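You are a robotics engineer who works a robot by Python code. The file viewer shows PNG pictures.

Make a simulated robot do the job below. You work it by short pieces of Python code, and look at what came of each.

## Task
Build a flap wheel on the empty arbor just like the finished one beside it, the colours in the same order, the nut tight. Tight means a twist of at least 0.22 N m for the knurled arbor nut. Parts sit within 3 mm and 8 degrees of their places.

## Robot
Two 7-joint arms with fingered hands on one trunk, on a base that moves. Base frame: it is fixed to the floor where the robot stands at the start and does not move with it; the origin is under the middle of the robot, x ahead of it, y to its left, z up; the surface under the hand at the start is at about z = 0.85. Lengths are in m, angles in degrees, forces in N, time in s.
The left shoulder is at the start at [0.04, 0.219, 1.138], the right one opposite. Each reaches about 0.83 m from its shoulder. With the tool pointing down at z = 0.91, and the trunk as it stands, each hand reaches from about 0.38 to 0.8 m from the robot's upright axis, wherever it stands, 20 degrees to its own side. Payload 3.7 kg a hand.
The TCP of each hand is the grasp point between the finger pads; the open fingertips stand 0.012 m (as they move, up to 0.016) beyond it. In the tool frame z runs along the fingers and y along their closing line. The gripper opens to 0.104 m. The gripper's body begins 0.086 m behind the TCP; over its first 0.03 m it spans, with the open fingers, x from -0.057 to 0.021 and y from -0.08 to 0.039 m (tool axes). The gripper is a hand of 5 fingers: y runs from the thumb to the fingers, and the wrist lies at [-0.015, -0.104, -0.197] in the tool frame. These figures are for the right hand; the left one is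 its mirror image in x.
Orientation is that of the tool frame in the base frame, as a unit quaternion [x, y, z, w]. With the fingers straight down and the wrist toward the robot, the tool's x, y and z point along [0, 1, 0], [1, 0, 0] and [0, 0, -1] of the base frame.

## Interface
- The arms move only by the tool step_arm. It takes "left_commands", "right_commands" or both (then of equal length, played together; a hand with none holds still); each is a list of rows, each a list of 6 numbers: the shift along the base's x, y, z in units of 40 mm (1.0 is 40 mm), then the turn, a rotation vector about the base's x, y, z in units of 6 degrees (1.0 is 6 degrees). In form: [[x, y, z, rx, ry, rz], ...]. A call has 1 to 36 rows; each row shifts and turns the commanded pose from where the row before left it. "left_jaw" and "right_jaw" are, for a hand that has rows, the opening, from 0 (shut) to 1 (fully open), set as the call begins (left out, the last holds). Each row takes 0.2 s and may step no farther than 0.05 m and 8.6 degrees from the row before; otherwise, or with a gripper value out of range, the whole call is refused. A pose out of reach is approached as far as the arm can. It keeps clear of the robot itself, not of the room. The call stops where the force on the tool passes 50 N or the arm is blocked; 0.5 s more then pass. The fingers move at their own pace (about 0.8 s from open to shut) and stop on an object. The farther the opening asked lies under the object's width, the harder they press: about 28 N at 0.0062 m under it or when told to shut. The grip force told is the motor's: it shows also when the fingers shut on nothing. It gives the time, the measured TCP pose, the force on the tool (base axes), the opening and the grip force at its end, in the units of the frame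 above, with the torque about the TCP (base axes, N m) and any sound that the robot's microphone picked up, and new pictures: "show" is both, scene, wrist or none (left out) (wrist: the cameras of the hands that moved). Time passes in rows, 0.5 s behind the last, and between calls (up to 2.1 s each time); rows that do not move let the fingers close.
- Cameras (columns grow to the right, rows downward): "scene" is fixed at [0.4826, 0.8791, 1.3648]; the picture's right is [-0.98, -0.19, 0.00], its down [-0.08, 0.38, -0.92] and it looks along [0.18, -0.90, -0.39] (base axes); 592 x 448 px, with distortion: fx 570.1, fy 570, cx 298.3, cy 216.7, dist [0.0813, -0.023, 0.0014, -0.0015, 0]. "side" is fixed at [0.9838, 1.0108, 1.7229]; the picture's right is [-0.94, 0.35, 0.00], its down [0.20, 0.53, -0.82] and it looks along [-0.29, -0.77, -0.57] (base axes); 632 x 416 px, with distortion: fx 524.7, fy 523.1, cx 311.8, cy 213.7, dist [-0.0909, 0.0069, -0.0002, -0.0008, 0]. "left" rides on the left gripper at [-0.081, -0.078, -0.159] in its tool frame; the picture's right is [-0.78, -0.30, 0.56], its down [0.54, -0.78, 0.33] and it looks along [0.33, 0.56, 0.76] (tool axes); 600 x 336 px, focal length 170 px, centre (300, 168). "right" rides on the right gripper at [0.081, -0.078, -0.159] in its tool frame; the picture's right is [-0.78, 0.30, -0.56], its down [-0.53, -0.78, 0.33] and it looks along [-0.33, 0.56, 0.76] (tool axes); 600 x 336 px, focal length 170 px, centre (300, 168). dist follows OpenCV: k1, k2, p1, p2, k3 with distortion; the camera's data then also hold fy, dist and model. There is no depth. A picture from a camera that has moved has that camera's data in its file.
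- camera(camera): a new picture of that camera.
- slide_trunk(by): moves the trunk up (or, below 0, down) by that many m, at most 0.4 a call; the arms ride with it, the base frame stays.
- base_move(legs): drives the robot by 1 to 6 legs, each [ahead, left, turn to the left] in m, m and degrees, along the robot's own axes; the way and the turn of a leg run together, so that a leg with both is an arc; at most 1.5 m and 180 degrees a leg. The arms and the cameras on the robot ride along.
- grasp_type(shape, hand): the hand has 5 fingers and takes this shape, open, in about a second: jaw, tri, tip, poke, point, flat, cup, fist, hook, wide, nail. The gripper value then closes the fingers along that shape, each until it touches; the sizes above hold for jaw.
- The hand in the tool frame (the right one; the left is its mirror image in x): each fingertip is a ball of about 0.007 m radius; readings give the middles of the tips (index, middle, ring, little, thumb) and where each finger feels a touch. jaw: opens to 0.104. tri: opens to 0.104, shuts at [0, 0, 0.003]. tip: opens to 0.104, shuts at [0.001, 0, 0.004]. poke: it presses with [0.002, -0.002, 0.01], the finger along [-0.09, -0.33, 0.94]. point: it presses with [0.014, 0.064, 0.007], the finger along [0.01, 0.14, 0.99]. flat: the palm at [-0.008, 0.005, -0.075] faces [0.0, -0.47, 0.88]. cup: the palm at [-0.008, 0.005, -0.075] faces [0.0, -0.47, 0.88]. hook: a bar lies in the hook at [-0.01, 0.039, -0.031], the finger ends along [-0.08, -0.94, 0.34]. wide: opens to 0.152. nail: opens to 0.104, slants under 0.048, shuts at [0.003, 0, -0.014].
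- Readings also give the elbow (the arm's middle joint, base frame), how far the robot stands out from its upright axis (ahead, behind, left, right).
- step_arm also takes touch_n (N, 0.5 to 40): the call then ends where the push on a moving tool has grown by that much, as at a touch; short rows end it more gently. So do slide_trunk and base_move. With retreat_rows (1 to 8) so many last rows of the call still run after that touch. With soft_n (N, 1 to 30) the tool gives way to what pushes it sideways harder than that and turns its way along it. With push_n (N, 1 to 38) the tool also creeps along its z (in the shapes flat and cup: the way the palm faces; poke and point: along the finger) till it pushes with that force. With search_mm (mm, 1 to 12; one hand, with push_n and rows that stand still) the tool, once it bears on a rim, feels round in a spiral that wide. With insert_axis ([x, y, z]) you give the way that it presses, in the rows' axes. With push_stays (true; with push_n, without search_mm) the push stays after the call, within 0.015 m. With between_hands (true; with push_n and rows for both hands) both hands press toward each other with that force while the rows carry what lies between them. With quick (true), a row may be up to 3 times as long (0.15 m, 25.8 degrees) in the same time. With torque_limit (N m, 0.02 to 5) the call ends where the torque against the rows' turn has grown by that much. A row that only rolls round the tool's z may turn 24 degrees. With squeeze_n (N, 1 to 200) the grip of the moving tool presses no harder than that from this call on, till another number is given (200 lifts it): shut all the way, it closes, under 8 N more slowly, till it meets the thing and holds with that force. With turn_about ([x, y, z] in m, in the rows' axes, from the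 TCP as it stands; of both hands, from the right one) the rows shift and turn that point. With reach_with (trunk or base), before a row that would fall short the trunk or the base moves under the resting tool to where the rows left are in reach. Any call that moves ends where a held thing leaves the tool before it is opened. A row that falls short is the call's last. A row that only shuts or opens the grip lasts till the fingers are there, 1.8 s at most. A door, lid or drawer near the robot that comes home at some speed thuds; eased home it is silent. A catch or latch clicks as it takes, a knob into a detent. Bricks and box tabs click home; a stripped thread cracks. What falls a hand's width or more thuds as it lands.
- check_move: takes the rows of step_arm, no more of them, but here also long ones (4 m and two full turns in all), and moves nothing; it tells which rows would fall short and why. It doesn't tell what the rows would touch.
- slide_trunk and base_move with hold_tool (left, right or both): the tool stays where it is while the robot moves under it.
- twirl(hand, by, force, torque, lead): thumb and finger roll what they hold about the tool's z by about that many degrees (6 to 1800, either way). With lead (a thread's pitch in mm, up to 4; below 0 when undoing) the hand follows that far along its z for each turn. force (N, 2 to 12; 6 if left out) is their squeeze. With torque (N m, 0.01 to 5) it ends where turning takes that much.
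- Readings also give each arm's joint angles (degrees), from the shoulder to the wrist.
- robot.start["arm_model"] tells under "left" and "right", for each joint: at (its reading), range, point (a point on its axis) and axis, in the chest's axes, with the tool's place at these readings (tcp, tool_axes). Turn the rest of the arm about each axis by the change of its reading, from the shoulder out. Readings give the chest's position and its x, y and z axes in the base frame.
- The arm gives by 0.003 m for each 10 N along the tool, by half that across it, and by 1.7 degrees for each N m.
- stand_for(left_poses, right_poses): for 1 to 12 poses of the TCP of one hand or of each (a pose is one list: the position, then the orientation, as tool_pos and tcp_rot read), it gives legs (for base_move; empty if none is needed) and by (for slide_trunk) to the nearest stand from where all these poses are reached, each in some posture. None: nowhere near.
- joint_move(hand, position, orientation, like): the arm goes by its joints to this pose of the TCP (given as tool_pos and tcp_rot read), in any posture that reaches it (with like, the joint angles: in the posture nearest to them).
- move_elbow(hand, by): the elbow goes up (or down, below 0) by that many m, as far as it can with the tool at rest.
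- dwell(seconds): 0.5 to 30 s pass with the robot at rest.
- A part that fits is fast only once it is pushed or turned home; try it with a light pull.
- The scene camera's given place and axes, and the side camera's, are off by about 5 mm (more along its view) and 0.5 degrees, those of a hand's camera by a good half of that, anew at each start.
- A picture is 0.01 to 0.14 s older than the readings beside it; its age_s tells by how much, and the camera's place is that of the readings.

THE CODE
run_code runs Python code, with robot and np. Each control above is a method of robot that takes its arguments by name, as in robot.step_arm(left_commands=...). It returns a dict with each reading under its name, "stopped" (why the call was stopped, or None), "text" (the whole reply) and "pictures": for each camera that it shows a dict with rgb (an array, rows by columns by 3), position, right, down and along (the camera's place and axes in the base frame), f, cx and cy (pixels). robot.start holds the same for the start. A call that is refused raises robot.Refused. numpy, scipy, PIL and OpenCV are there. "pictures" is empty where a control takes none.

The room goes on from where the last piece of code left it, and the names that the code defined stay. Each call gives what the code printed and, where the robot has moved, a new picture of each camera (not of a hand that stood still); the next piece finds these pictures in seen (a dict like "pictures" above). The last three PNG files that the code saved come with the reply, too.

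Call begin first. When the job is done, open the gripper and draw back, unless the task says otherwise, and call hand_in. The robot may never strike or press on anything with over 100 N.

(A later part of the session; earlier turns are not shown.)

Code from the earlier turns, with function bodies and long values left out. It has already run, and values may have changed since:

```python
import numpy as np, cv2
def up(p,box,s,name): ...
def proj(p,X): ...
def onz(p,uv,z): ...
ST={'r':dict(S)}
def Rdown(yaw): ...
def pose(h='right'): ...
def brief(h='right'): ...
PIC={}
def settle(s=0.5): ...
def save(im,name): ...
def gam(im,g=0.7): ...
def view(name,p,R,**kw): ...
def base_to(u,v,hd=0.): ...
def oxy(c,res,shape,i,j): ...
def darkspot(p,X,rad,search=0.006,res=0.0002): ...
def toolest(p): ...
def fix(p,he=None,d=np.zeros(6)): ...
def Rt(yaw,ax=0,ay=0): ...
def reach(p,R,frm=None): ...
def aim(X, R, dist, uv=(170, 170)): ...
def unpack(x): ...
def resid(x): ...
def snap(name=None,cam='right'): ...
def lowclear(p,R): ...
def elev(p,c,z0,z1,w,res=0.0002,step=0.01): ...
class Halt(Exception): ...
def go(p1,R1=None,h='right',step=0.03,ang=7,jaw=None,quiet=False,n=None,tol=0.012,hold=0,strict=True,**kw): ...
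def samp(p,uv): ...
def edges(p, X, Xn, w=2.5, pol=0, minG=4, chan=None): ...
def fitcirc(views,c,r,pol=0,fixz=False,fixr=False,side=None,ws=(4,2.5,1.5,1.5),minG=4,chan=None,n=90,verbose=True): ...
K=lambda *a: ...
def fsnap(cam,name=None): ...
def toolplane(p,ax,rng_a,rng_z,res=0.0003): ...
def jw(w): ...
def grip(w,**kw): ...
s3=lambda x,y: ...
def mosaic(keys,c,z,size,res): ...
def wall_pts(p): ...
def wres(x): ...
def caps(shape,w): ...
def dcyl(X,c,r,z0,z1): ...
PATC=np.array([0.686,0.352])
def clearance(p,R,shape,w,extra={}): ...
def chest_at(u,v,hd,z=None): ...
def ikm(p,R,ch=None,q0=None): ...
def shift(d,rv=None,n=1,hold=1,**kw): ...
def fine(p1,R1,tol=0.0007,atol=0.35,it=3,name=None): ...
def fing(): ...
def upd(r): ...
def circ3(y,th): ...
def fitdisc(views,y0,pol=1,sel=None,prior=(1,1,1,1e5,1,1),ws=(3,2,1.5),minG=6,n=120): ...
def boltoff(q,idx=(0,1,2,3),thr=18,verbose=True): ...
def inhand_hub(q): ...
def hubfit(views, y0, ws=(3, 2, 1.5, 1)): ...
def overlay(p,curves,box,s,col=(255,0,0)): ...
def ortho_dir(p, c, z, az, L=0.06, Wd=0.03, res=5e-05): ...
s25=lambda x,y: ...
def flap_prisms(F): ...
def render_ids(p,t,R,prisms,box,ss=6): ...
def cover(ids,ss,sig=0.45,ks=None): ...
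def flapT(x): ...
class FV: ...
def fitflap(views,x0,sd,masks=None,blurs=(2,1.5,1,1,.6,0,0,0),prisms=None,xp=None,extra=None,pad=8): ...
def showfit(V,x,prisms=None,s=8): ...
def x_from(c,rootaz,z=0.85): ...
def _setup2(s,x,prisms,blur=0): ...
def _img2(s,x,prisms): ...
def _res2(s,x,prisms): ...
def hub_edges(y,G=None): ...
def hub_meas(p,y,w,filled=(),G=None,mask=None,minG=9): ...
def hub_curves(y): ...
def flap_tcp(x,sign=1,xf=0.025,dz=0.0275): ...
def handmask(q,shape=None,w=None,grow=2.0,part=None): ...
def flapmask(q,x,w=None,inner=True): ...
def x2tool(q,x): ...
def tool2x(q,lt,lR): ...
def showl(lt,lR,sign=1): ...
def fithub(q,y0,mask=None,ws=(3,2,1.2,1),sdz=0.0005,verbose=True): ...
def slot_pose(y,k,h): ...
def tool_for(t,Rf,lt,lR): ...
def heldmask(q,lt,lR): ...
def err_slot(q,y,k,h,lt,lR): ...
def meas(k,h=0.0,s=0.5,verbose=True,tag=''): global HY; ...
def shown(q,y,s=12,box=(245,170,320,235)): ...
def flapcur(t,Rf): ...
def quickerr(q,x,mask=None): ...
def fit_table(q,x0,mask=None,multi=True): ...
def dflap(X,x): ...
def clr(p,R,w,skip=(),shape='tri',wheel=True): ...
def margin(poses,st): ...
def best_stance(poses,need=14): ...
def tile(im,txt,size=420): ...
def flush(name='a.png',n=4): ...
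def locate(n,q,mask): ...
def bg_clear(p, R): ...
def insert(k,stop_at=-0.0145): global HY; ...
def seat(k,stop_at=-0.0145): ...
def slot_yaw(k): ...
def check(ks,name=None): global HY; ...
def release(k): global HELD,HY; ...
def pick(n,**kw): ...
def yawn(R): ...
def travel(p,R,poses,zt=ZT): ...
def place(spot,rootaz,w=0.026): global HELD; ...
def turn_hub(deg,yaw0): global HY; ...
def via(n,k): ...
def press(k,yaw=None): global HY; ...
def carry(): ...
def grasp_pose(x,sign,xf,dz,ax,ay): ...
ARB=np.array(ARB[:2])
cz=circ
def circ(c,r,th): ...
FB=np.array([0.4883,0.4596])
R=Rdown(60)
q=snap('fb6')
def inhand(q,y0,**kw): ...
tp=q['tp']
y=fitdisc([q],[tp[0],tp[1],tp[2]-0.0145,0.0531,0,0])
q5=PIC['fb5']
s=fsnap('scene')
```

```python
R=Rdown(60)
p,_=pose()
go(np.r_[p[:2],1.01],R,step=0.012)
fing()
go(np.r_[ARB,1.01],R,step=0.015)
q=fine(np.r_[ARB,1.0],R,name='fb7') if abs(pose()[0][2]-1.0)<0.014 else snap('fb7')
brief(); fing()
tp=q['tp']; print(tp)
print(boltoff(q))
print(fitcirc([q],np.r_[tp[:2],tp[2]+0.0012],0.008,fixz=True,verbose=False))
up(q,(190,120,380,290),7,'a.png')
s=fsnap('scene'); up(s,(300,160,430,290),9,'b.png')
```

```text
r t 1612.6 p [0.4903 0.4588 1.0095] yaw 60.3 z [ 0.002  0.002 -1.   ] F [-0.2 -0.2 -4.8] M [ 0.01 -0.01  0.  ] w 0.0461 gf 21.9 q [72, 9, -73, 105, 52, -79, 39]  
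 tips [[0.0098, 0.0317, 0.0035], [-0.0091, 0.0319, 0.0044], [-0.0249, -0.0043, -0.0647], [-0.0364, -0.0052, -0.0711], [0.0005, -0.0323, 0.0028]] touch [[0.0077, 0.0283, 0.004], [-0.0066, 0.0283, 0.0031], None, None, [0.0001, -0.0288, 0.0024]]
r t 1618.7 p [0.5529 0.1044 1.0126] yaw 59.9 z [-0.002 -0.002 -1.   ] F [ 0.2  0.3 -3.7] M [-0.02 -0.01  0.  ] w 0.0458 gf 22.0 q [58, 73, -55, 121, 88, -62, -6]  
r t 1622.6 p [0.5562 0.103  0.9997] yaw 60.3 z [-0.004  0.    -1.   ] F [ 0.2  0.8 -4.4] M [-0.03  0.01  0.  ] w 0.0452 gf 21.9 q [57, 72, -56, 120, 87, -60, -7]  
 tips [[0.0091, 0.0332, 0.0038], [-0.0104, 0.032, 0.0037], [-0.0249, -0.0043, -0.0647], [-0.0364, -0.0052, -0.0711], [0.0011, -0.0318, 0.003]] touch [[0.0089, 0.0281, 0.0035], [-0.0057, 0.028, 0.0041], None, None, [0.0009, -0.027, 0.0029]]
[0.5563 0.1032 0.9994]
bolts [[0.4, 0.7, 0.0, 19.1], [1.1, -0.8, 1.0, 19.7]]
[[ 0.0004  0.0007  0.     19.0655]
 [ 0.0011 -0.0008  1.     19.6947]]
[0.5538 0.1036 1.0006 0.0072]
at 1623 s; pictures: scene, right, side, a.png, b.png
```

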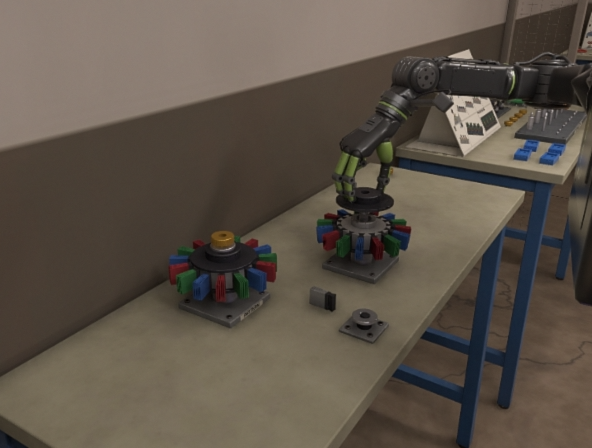

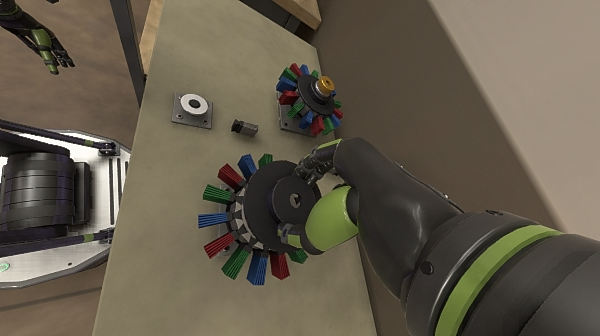

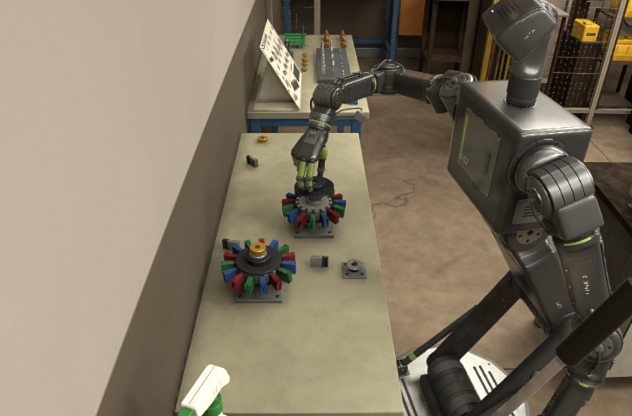

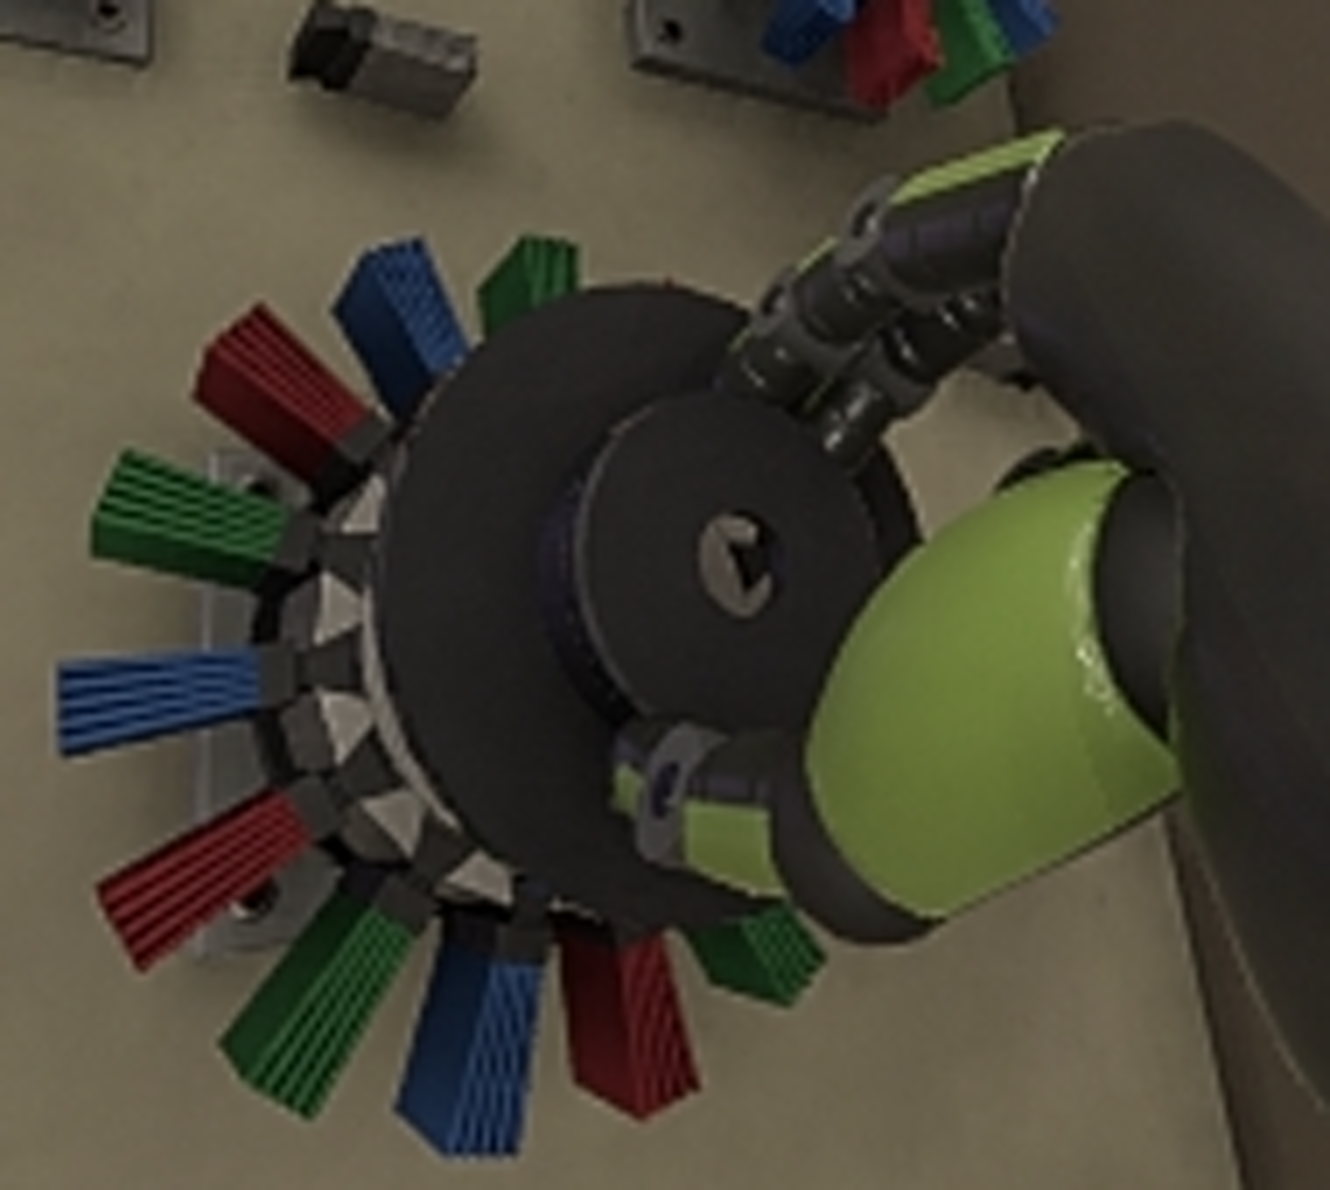

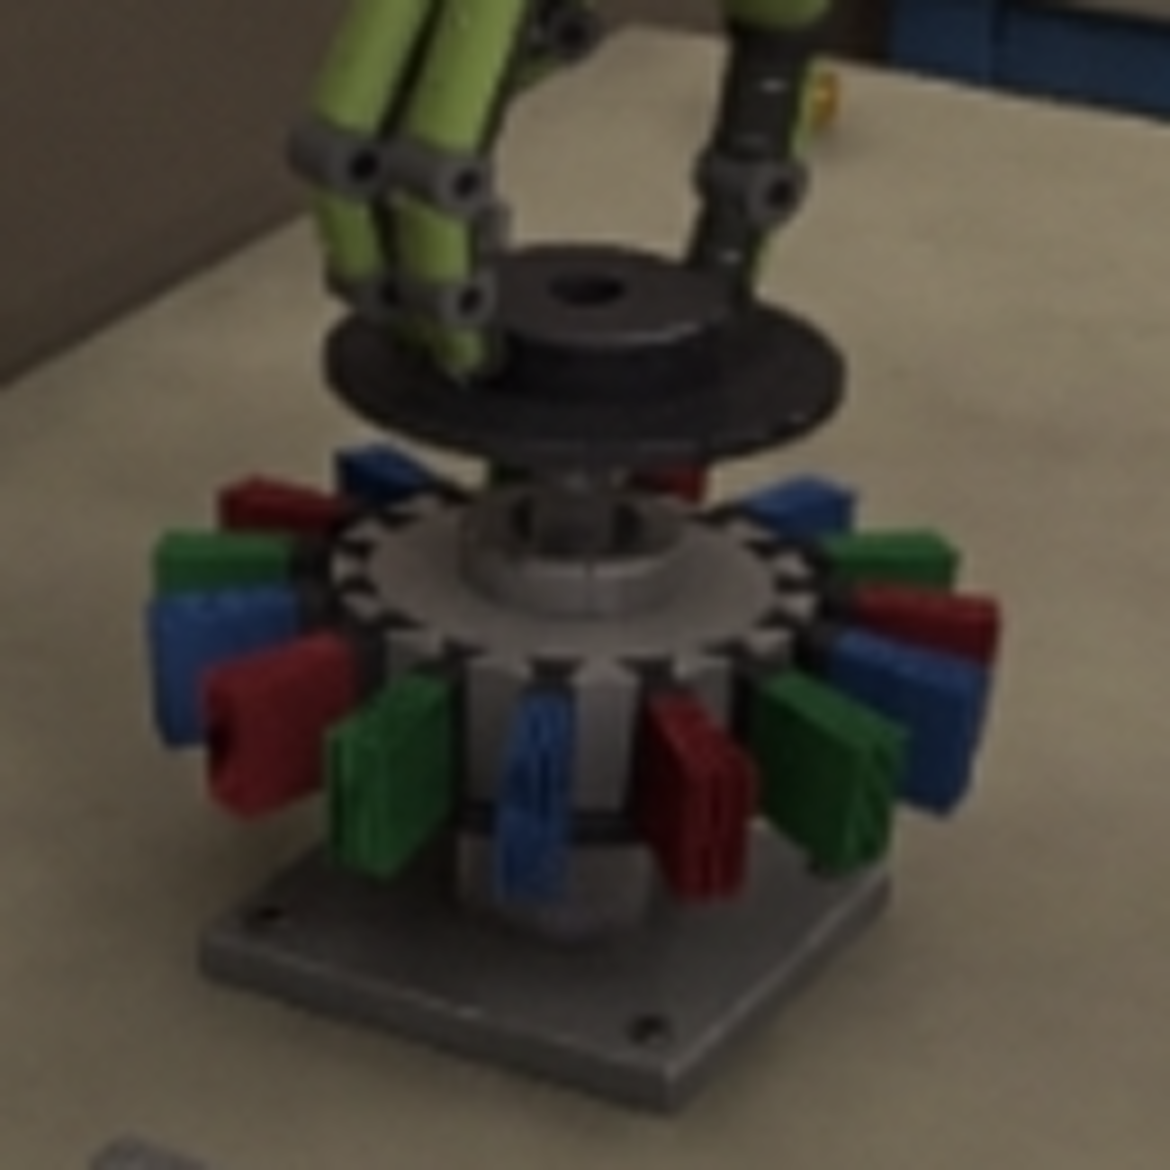

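```python
R=Rdown(60); TG=np.array([0.5566,0.1026])
p,_=pose(); d=np.r_[TG-p[:2],0.982-p[2]]
shift(d,n=9,hold=1,touch_n=4); brief()
q=fine(np.r_[TG,0.982],R,tol=0.0006,name='fb8'); print(q['tp']); print(boltoff(q))
up(q,(220,130,380,270),8,'a.png')
p,_=pose()
shift([0,0,0.968-p[2]],n=9,hold=1,touch_n=4); brief(); fing()
q=snap('fb9'); print(q['tp'])
up(q,(220,130,380,270),8,'b.png')
```

```text
r t 1624.9 p [0.5577 0.1049 0.98  ] yaw 60.3 z [-0.004  0.    -1.   ] F [-0.3 -1.  -4. ] M [-0.02 -0.03  0.  ] w 0.0448 gf 22.0 q [54, 72, -57, 119, 85, -58, -8]  
[0.5557 0.1017 0.982 ]
bolts [[0.8, -1.8, 1.0, 20.4]]
[[ 0.0008 -0.0018  1.     20.3628]]
r t 1631.6 p [0.5567 0.1008 0.9682] yaw 60.1 z [-0.004  0.    -1.   ] F [-0.4 -0.1 -1.9] M [-0.04 -0.    0.01] w 0.045 gf 22.1 q [52, 73, -57, 119, 84, -55, -8]  
 tips [[0.0085, 0.032, 0.0037], [-0.009, 0.0312, 0.0049], [-0.0249, -0.0043, -0.0647], [-0.0364, -0.0052, -0.0711], [0.0005, -0.0317, 0.0033]] touch [[0.0088, 0.0285, 0.0041], [-0.0063, 0.028, 0.0034], None, None, [0.0005, -0.0282, 0.0023]]
[0.5562 0.1013 0.9685]
at 1632 s; pictures: scene, right, side, a.png, b.png
```

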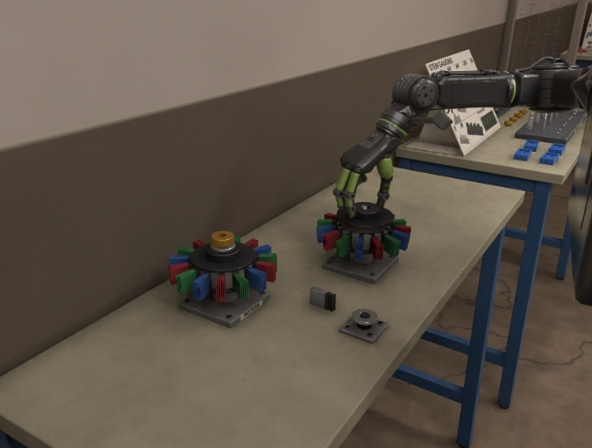

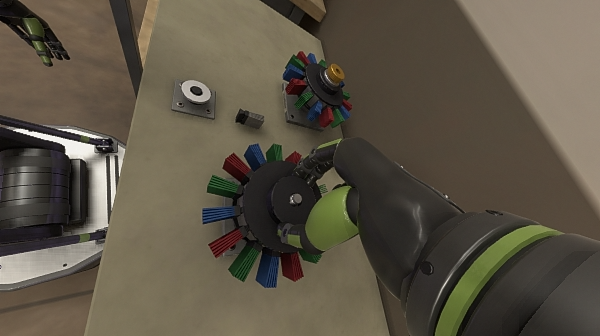

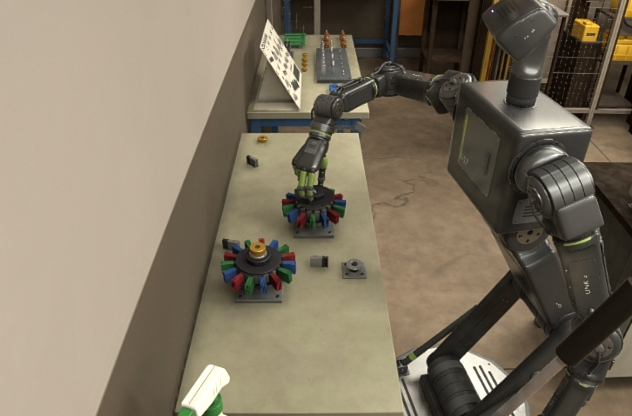

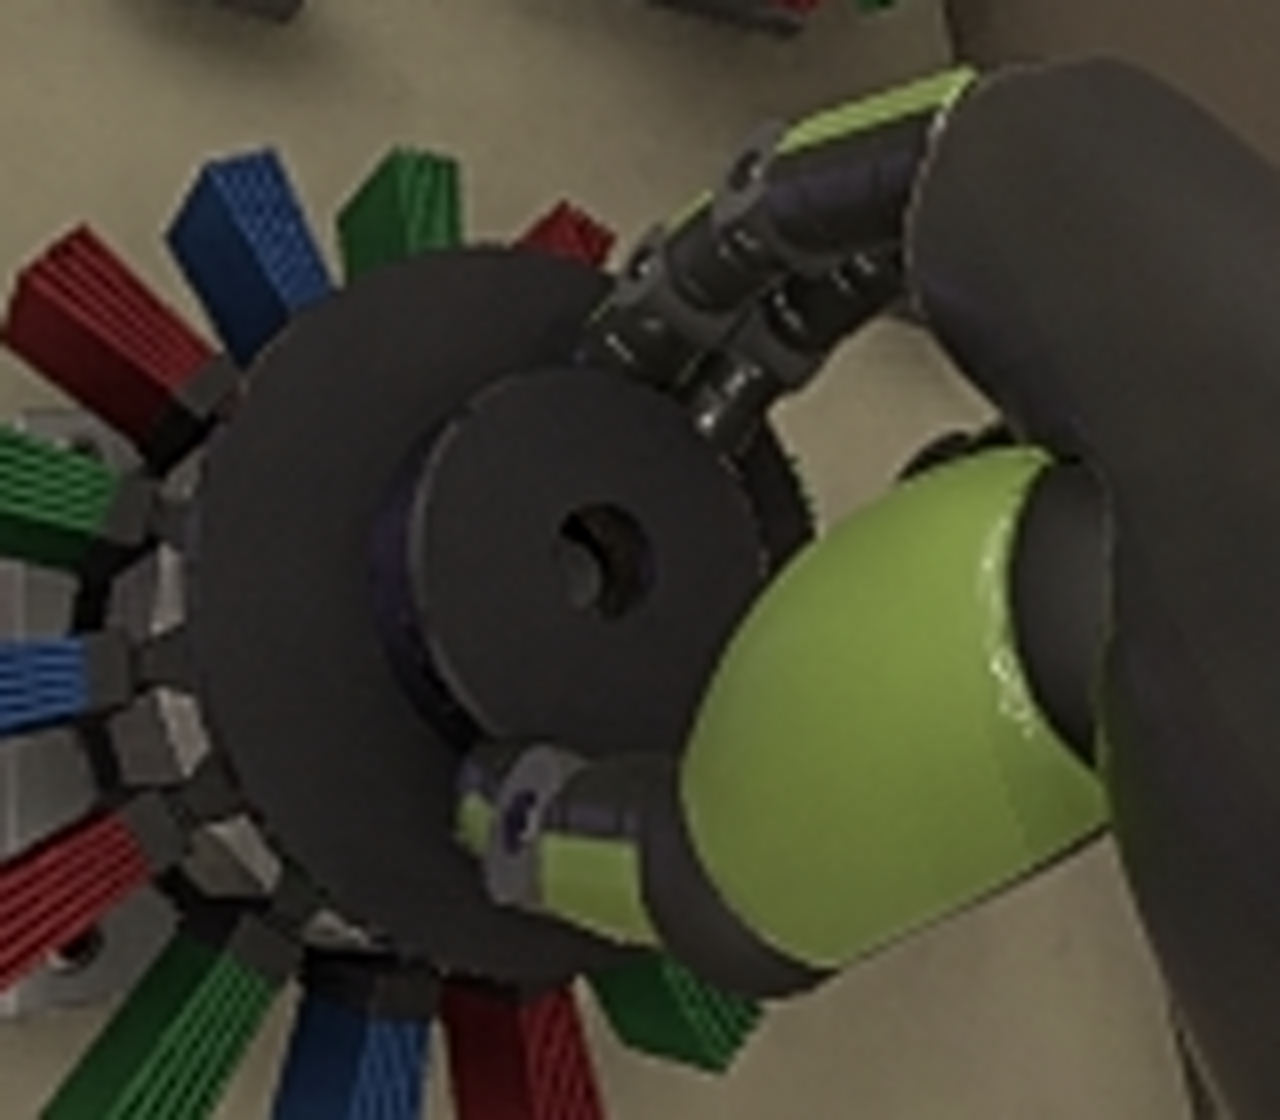

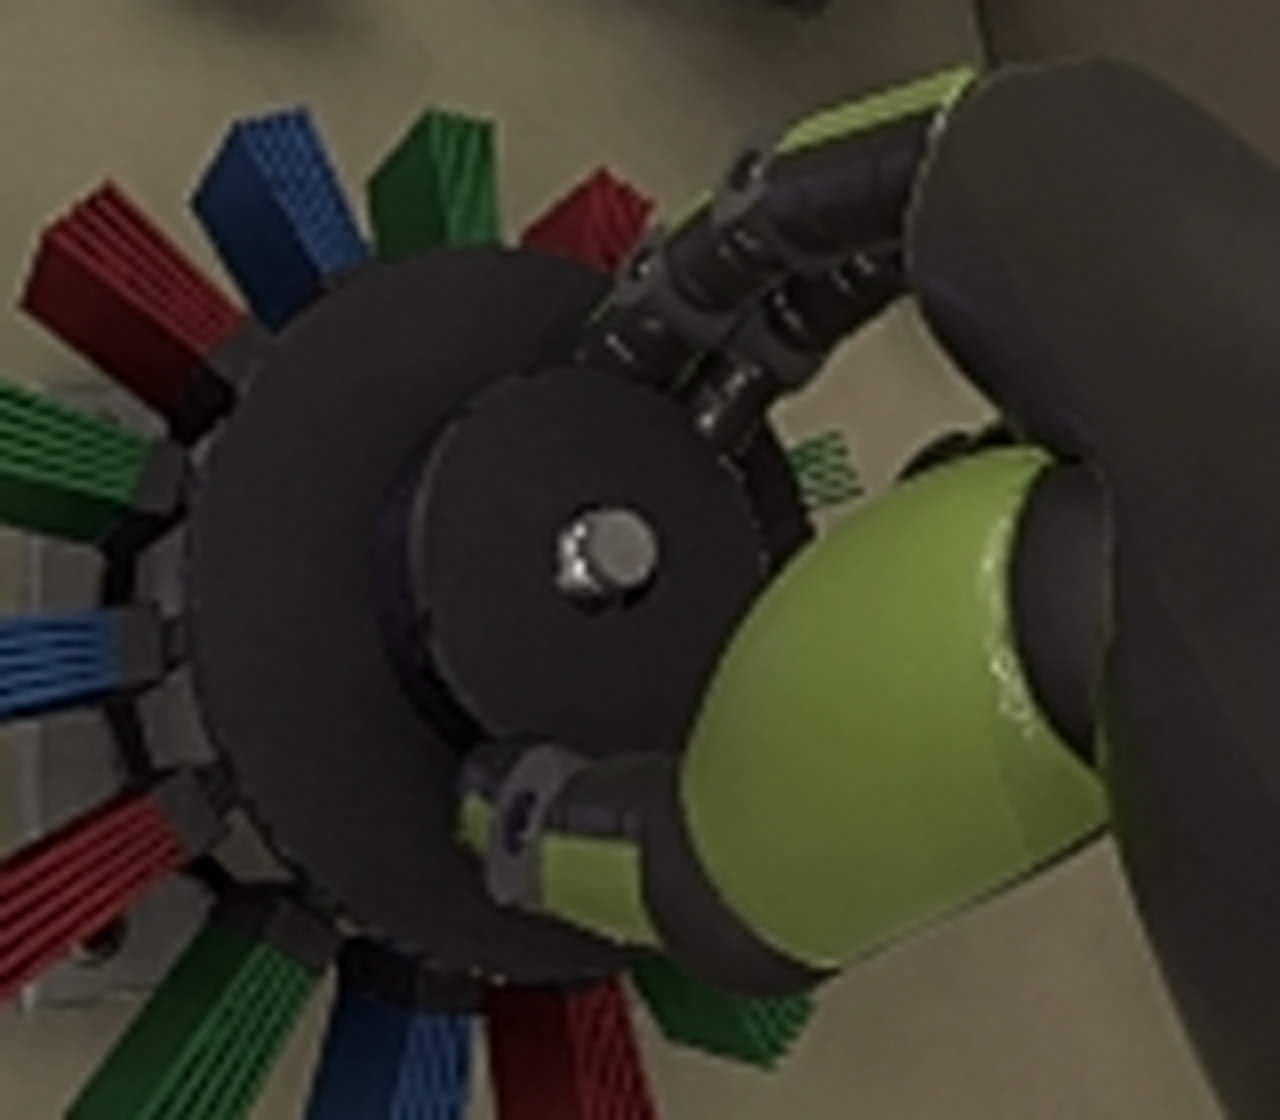

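```python
q=PIC['fb9']
tipuv=(220+618/8-0.5,130+548/8-0.5); boreuv=(220+604/8-0.5,130+562/8-0.5)
for z in (0.970,0.972,0.974): print(z,onz(q,tipuv,z))
print('bore',onz(q,boreuv,q['tp'][2]+0.0012))
print(fitcirc([q],np.r_[np.ravel(onz(q,tipuv,0.972))[:2],0.972],0.0055,fixz=True,verbose=False))
settle(0.6); brief()
```

```text
0.97 [0.5563 0.1038 0.97  ]
0.972 [0.5549 0.1034 0.972 ]
0.974 [0.5536 0.103  0.974 ]
bore [0.5539 0.102  0.9697]
[0.5546 0.1034 0.972  0.0059]
r t 1632.2 p [0.5565 0.1009 0.9682] yaw 60.1 z [-0.004  0.    -1.   ] F [ 0.4 -0.2 -4.3] M [-0.02  0.03  0.01] w 0.045 gf 22.0 q [53, 73, -57, 119, 84, -55, -8]
at 1632 s; pictures: scene, side
```

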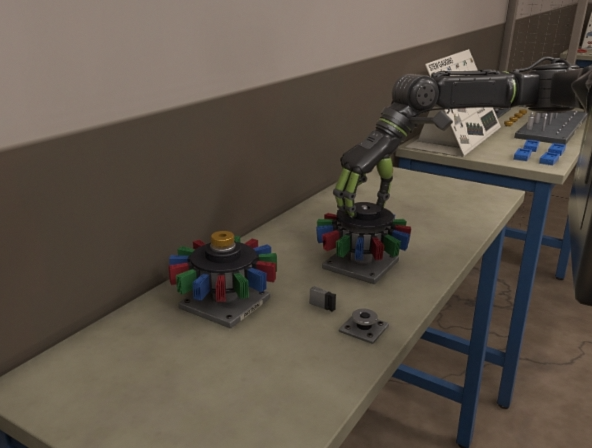

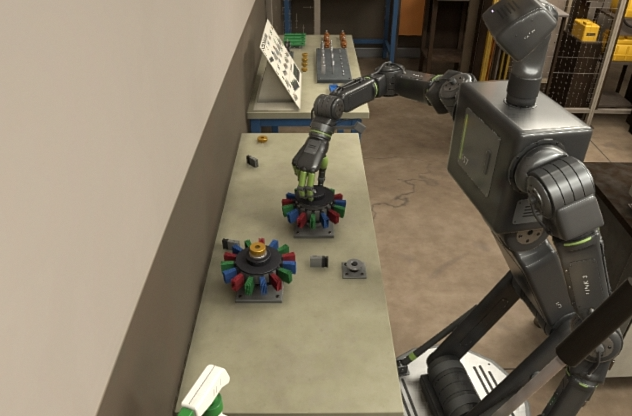

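```python
shift([0.001,0.0013,0],n=1,hold=1); brief()
shift([0,0,-0.020],n=14,hold=1,touch_n=6); brief(); fing()
settle(0.6); brief()
q=snap('fb10'); print(q['tp'])
up(q,(220,130,380,270),8,'a.png')
s=fsnap('scene'); up(s,(300,160,430,290),9,'b.png')
```

```text
r t 1632.9 p [0.5568 0.1021 0.9683] yaw 60.1 z [-0.004  0.    -1.   ] F [-0.3  0.2 -4.2] M [-0.03  0.02  0.  ] w 0.0445 gf 22.3 q [55, 73, -60, 119, 85, -55, -8]  
r t 1636.1 p [0.5574 0.1015 0.9545] yaw 60.1 z [-0.004  0.    -1.   ] F [ 0.5  0.6 -2.8] M [-0.03  0.03 -0.03] w 0.0449 gf 22.0 q [53, 72, -60, 118, 83, -53, -9] STOP stopped in row 14 (right hand): the force on the tool changed by as much as was asked; the commanded pose now lies on the row's line, as far along as the tool got
 tips [[0.0085, 0.032, 0.0037], [-0.0097, 0.0315, 0.004], [-0.0249, -0.0043, -0.0647], [-0.0364, -0.0052, -0.0711], [0.0, -0.0318, 0.0024]] touch [[0.0091, 0.0277, 0.004], [-0.007, 0.0271, 0.0022], None, None, [0.0002, -0.0281, 0.0026]]
r t 1636.7 p [0.5576 0.1013 0.9545] yaw 60.1 z [-0.004  0.    -1.   ] F [-0.3 -0.8 -1.9] M [-0.02  0.02  0.  ] w 0.0449 gf 21.6 q [53, 72, -60, 118, 83, -53, -9]  
[0.5574 0.1019 0.9546]
at 1637 s; pictures: scene, right, side, a.png, b.png
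```

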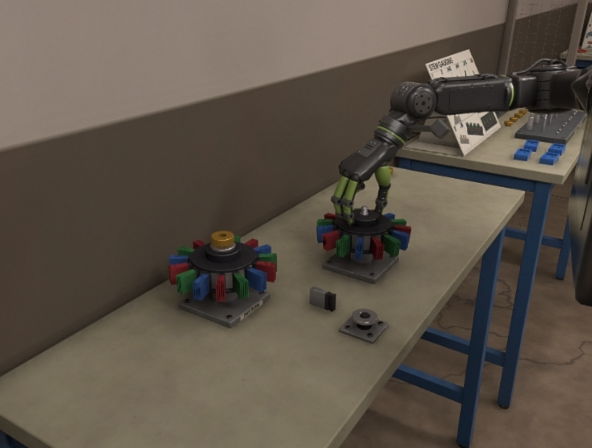

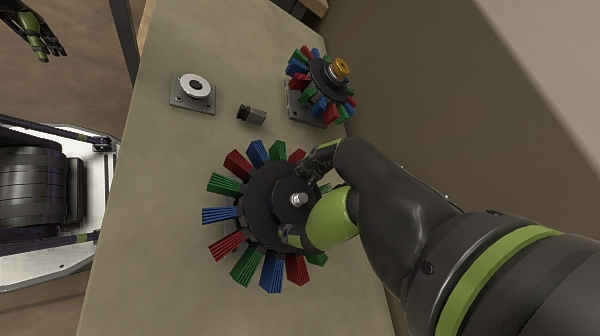

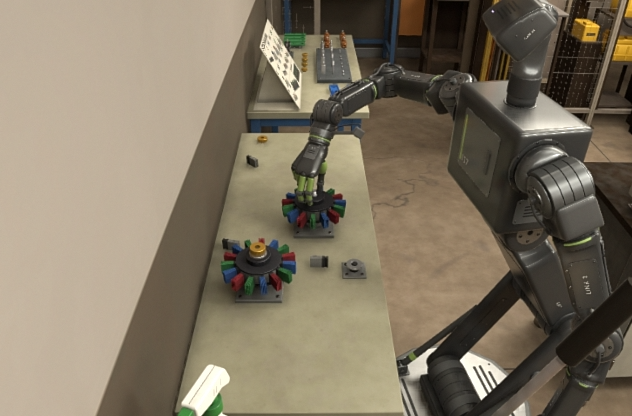

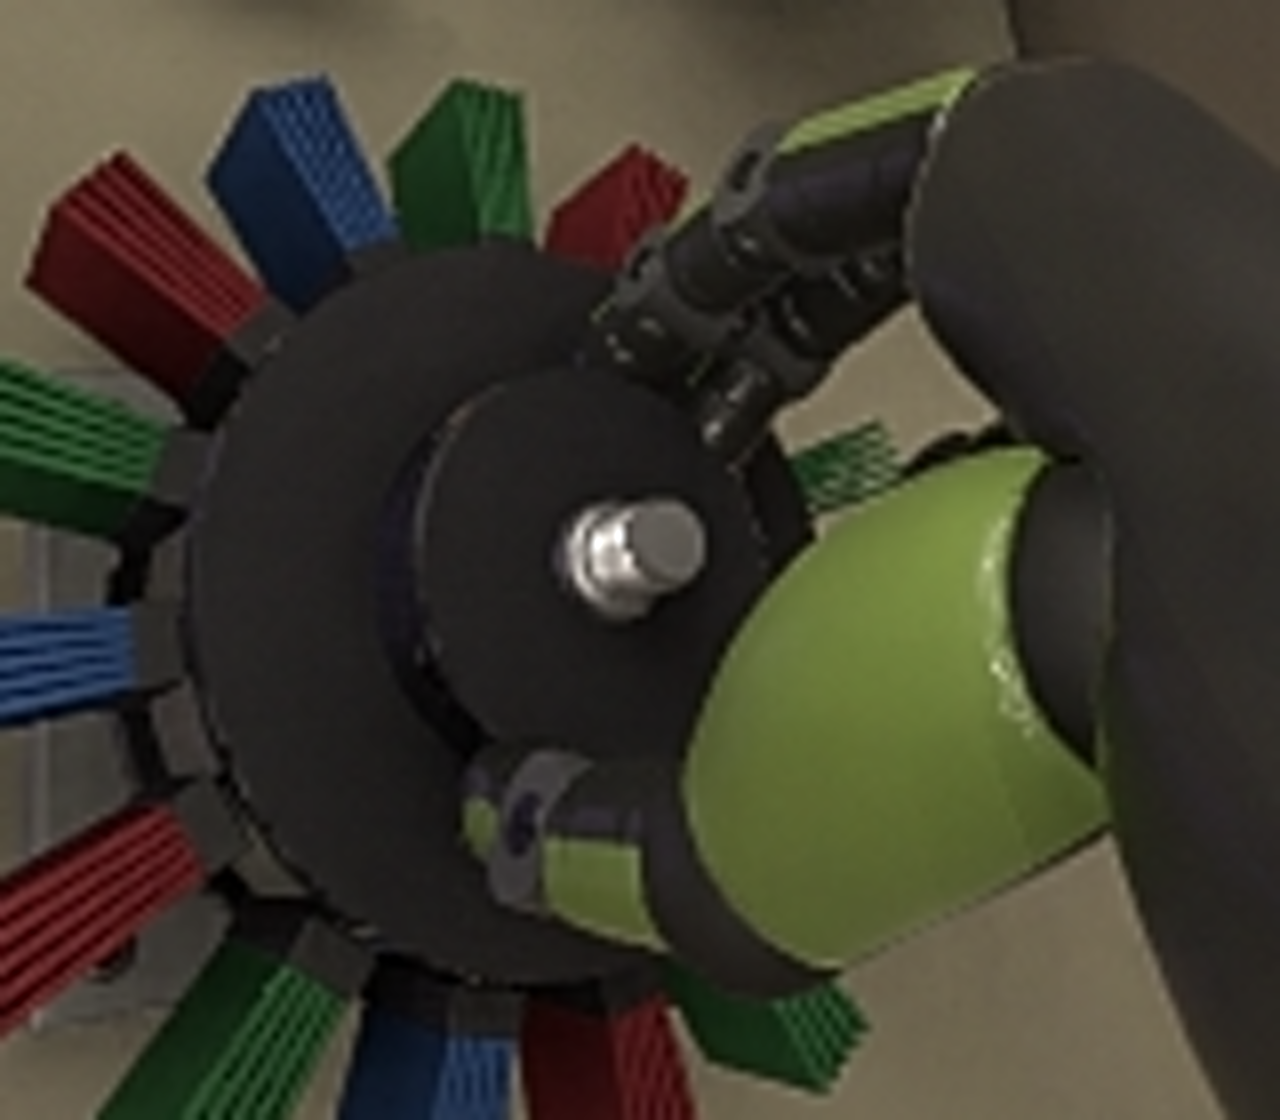

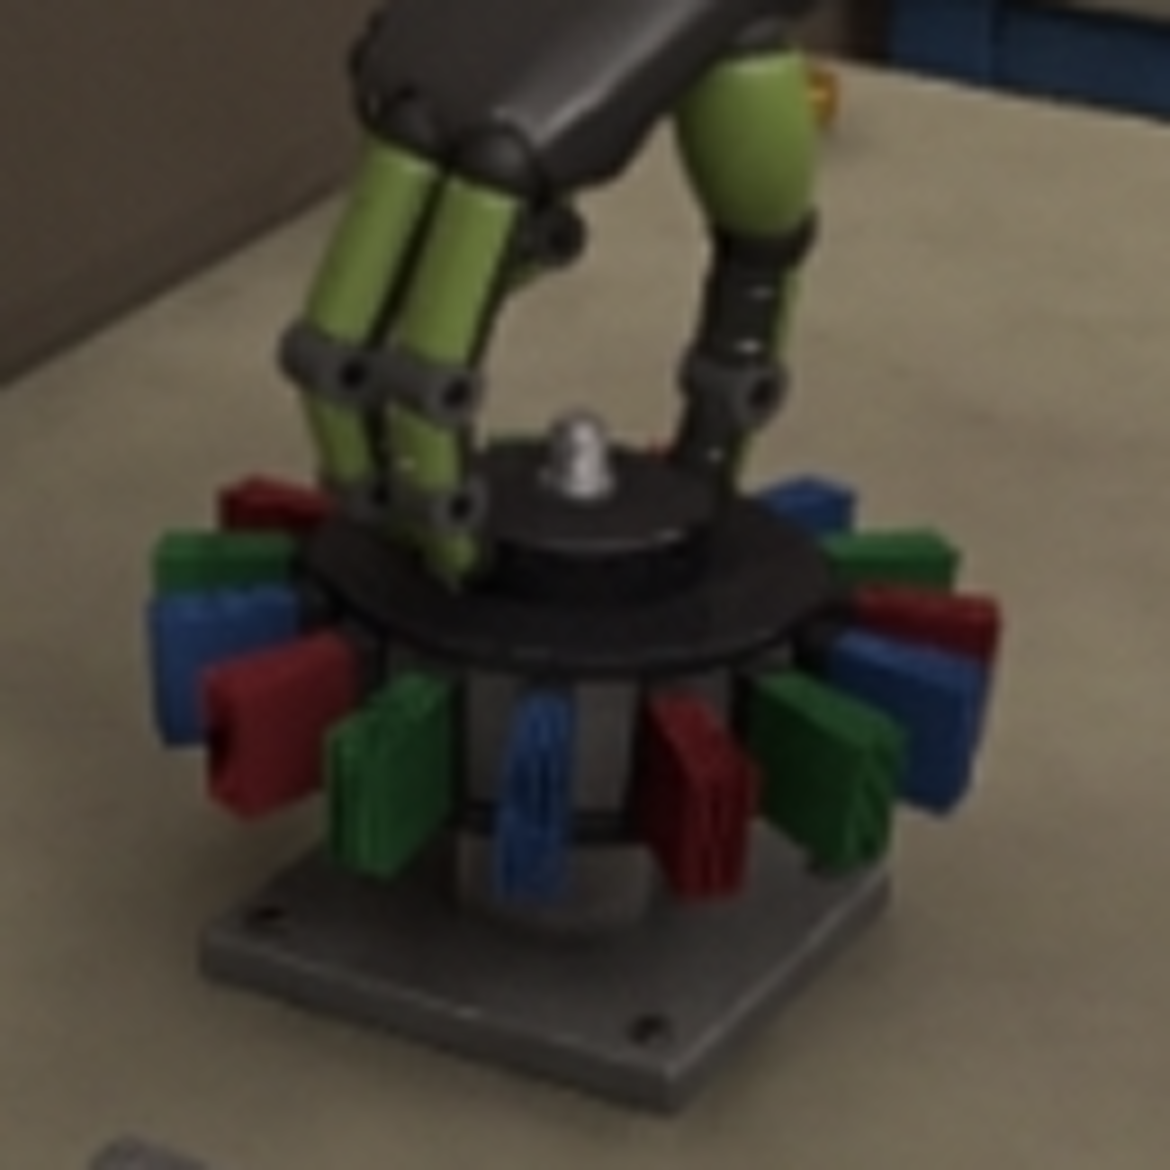

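```python
shift([0,0,-0.005],n=10,hold=1,touch_n=9); brief(); fing()
settle(0.6); brief()
q=snap('fb11'); print(q['tp'])
s=fsnap('scene'); up(s,(300,160,430,290),9,'b.png')
```

```text
r t 1639.1 p [0.5574 0.1017 0.9541] yaw 60.0 z [-0.002  0.    -1.   ] F [ 0.6 -1.4 -0.6] M [-0.    0.03 -0.01] w 0.0449 gf 22.0 q [53, 72, -60, 118, 83, -53, -8] STOP stopped in row 9 (right hand): the force on the tool changed by as much as was asked; the commanded pose now lies on the row's line, as far along as the tool got
 tips [[0.0085, 0.032, 0.0037], [-0.0095, 0.0299, 0.004], [-0.0247, -0.0041, -0.0656], [-0.0364, -0.0052, -0.0711], [0.0, -0.0318, 0.0024]] touch [[0.0092, 0.0284, 0.0034], [-0.0087, 0.0265, 0.0028], None, None, [-0.0002, -0.0274, 0.0032]]
r t 1639.7 p [0.5575 0.1018 0.9541] yaw 60.0 z [-0.002  0.    -1.   ] F [ 0.8 -1.3 -0.8] M [0.01 0.04 0.01] w 0.0449 gf 21.7 q [53, 72, -60, 118, 83, -53, -8]  
[0.5573 0.1027 0.9544]
at 1640 s; pictures: scene, side, b.png
```

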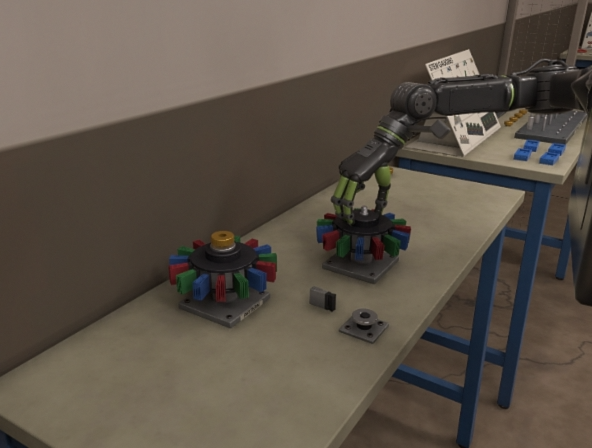

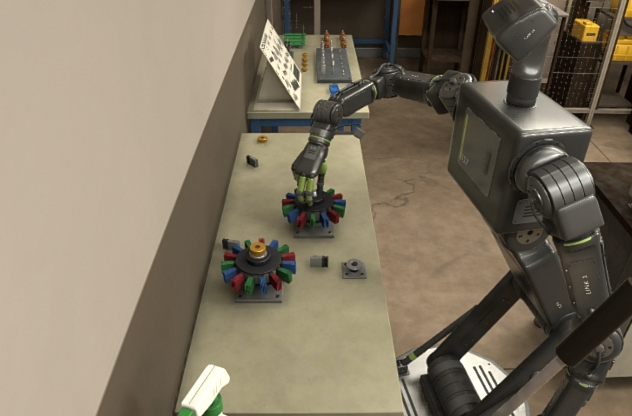

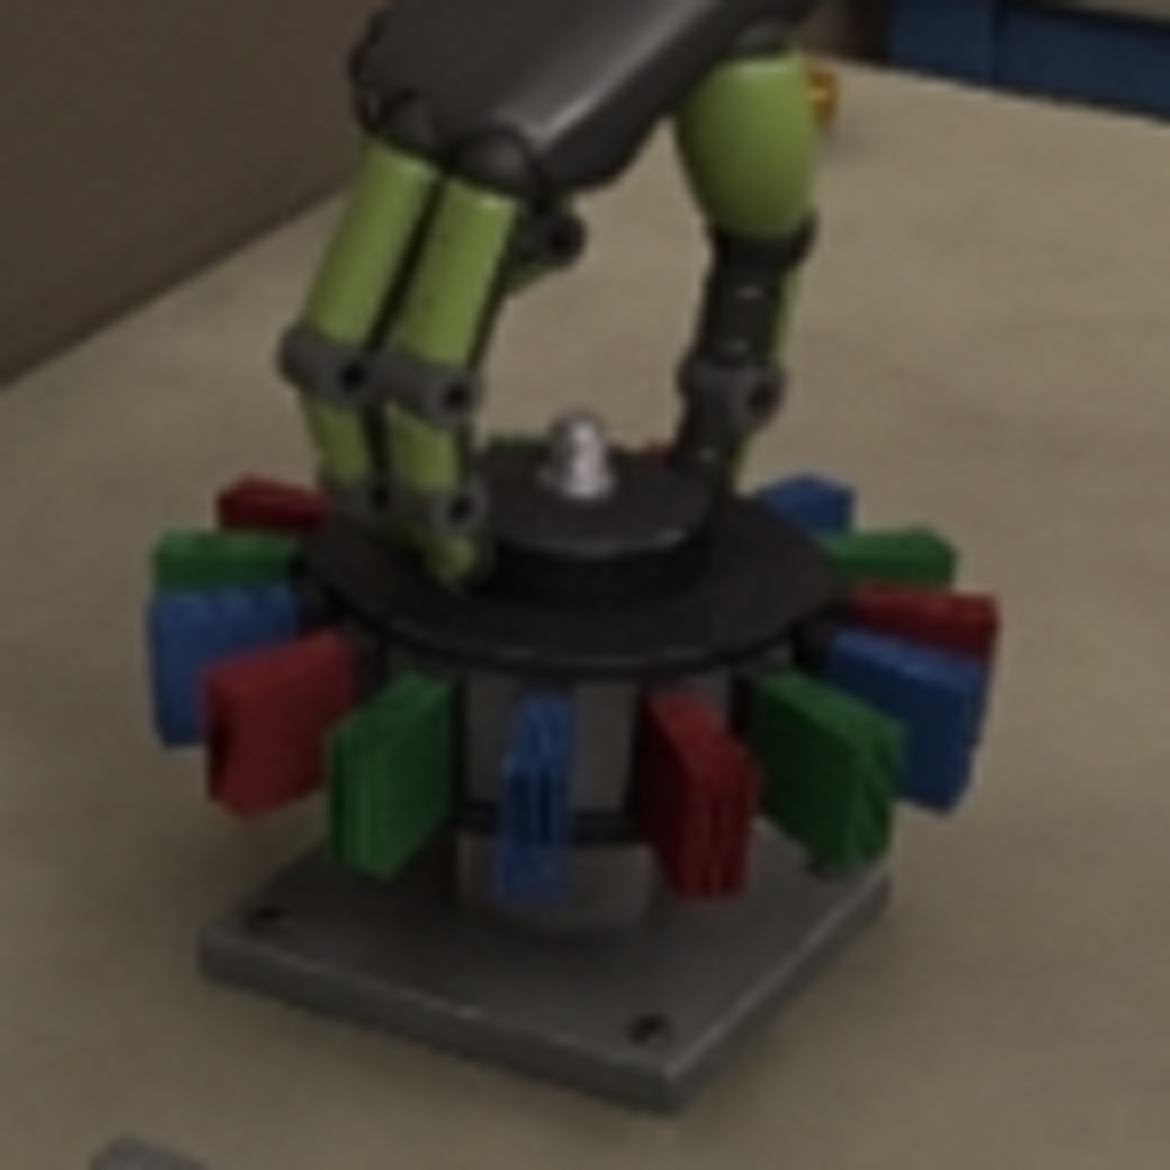

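```python
grip(0.072); settle(0.5); brief(); fing()
q=snap('fb12')
shift([0,0,0.045],n=5,hold=1); brief()
q=snap('fb13')
up(q,(190,120,380,290),7,'a.png')
s=fsnap('scene','sc_b'); d=fsnap('side','sd_b')
PC=np.array(PATC[:2])
for cam in (s,d):
    for c in (ARB,PC):
        u0,v0=np.ravel(proj(cam,np.r_[c,0.94]))[:2]
        tile(overlay(cam,[cz(c,0.940,0.0531),cz(c,0.953,0.0285)],(int(u0-40),int(v0-40),int(u0+40),int(v0+40)),10),'',size=800)
flush('b.png',2)
```

```text
r t 1641.9 p [0.5569 0.1022 0.9535] yaw 60.0 z [-0.004  0.    -1.   ] F [-0.6 -0.2  0.4] M [-0.   -0.08  0.01] w 0.0726 gf 0.0 q [53, 72, -60, 118, 83, -53, -8]  
 tips [[0.0092, 0.0432, 0.0046], [-0.0084, 0.0431, 0.004], [-0.0249, -0.0073, -0.055], [-0.0363, -0.008, -0.0621], [-0.0001, -0.0443, 0.0023]] touch None
r t 1643.8 p [0.5575 0.1012 0.9983] yaw 60.0 z [-0.004  0.    -1.   ] F [-0.3 -0.1 -0.8] M [ 0.02  0.02 -0.02] w 0.0726 gf 0.1 q [57, 73, -57, 119, 87, -59, -8]
at 1644 s; pictures: scene, right, side, a.png, b.png
```

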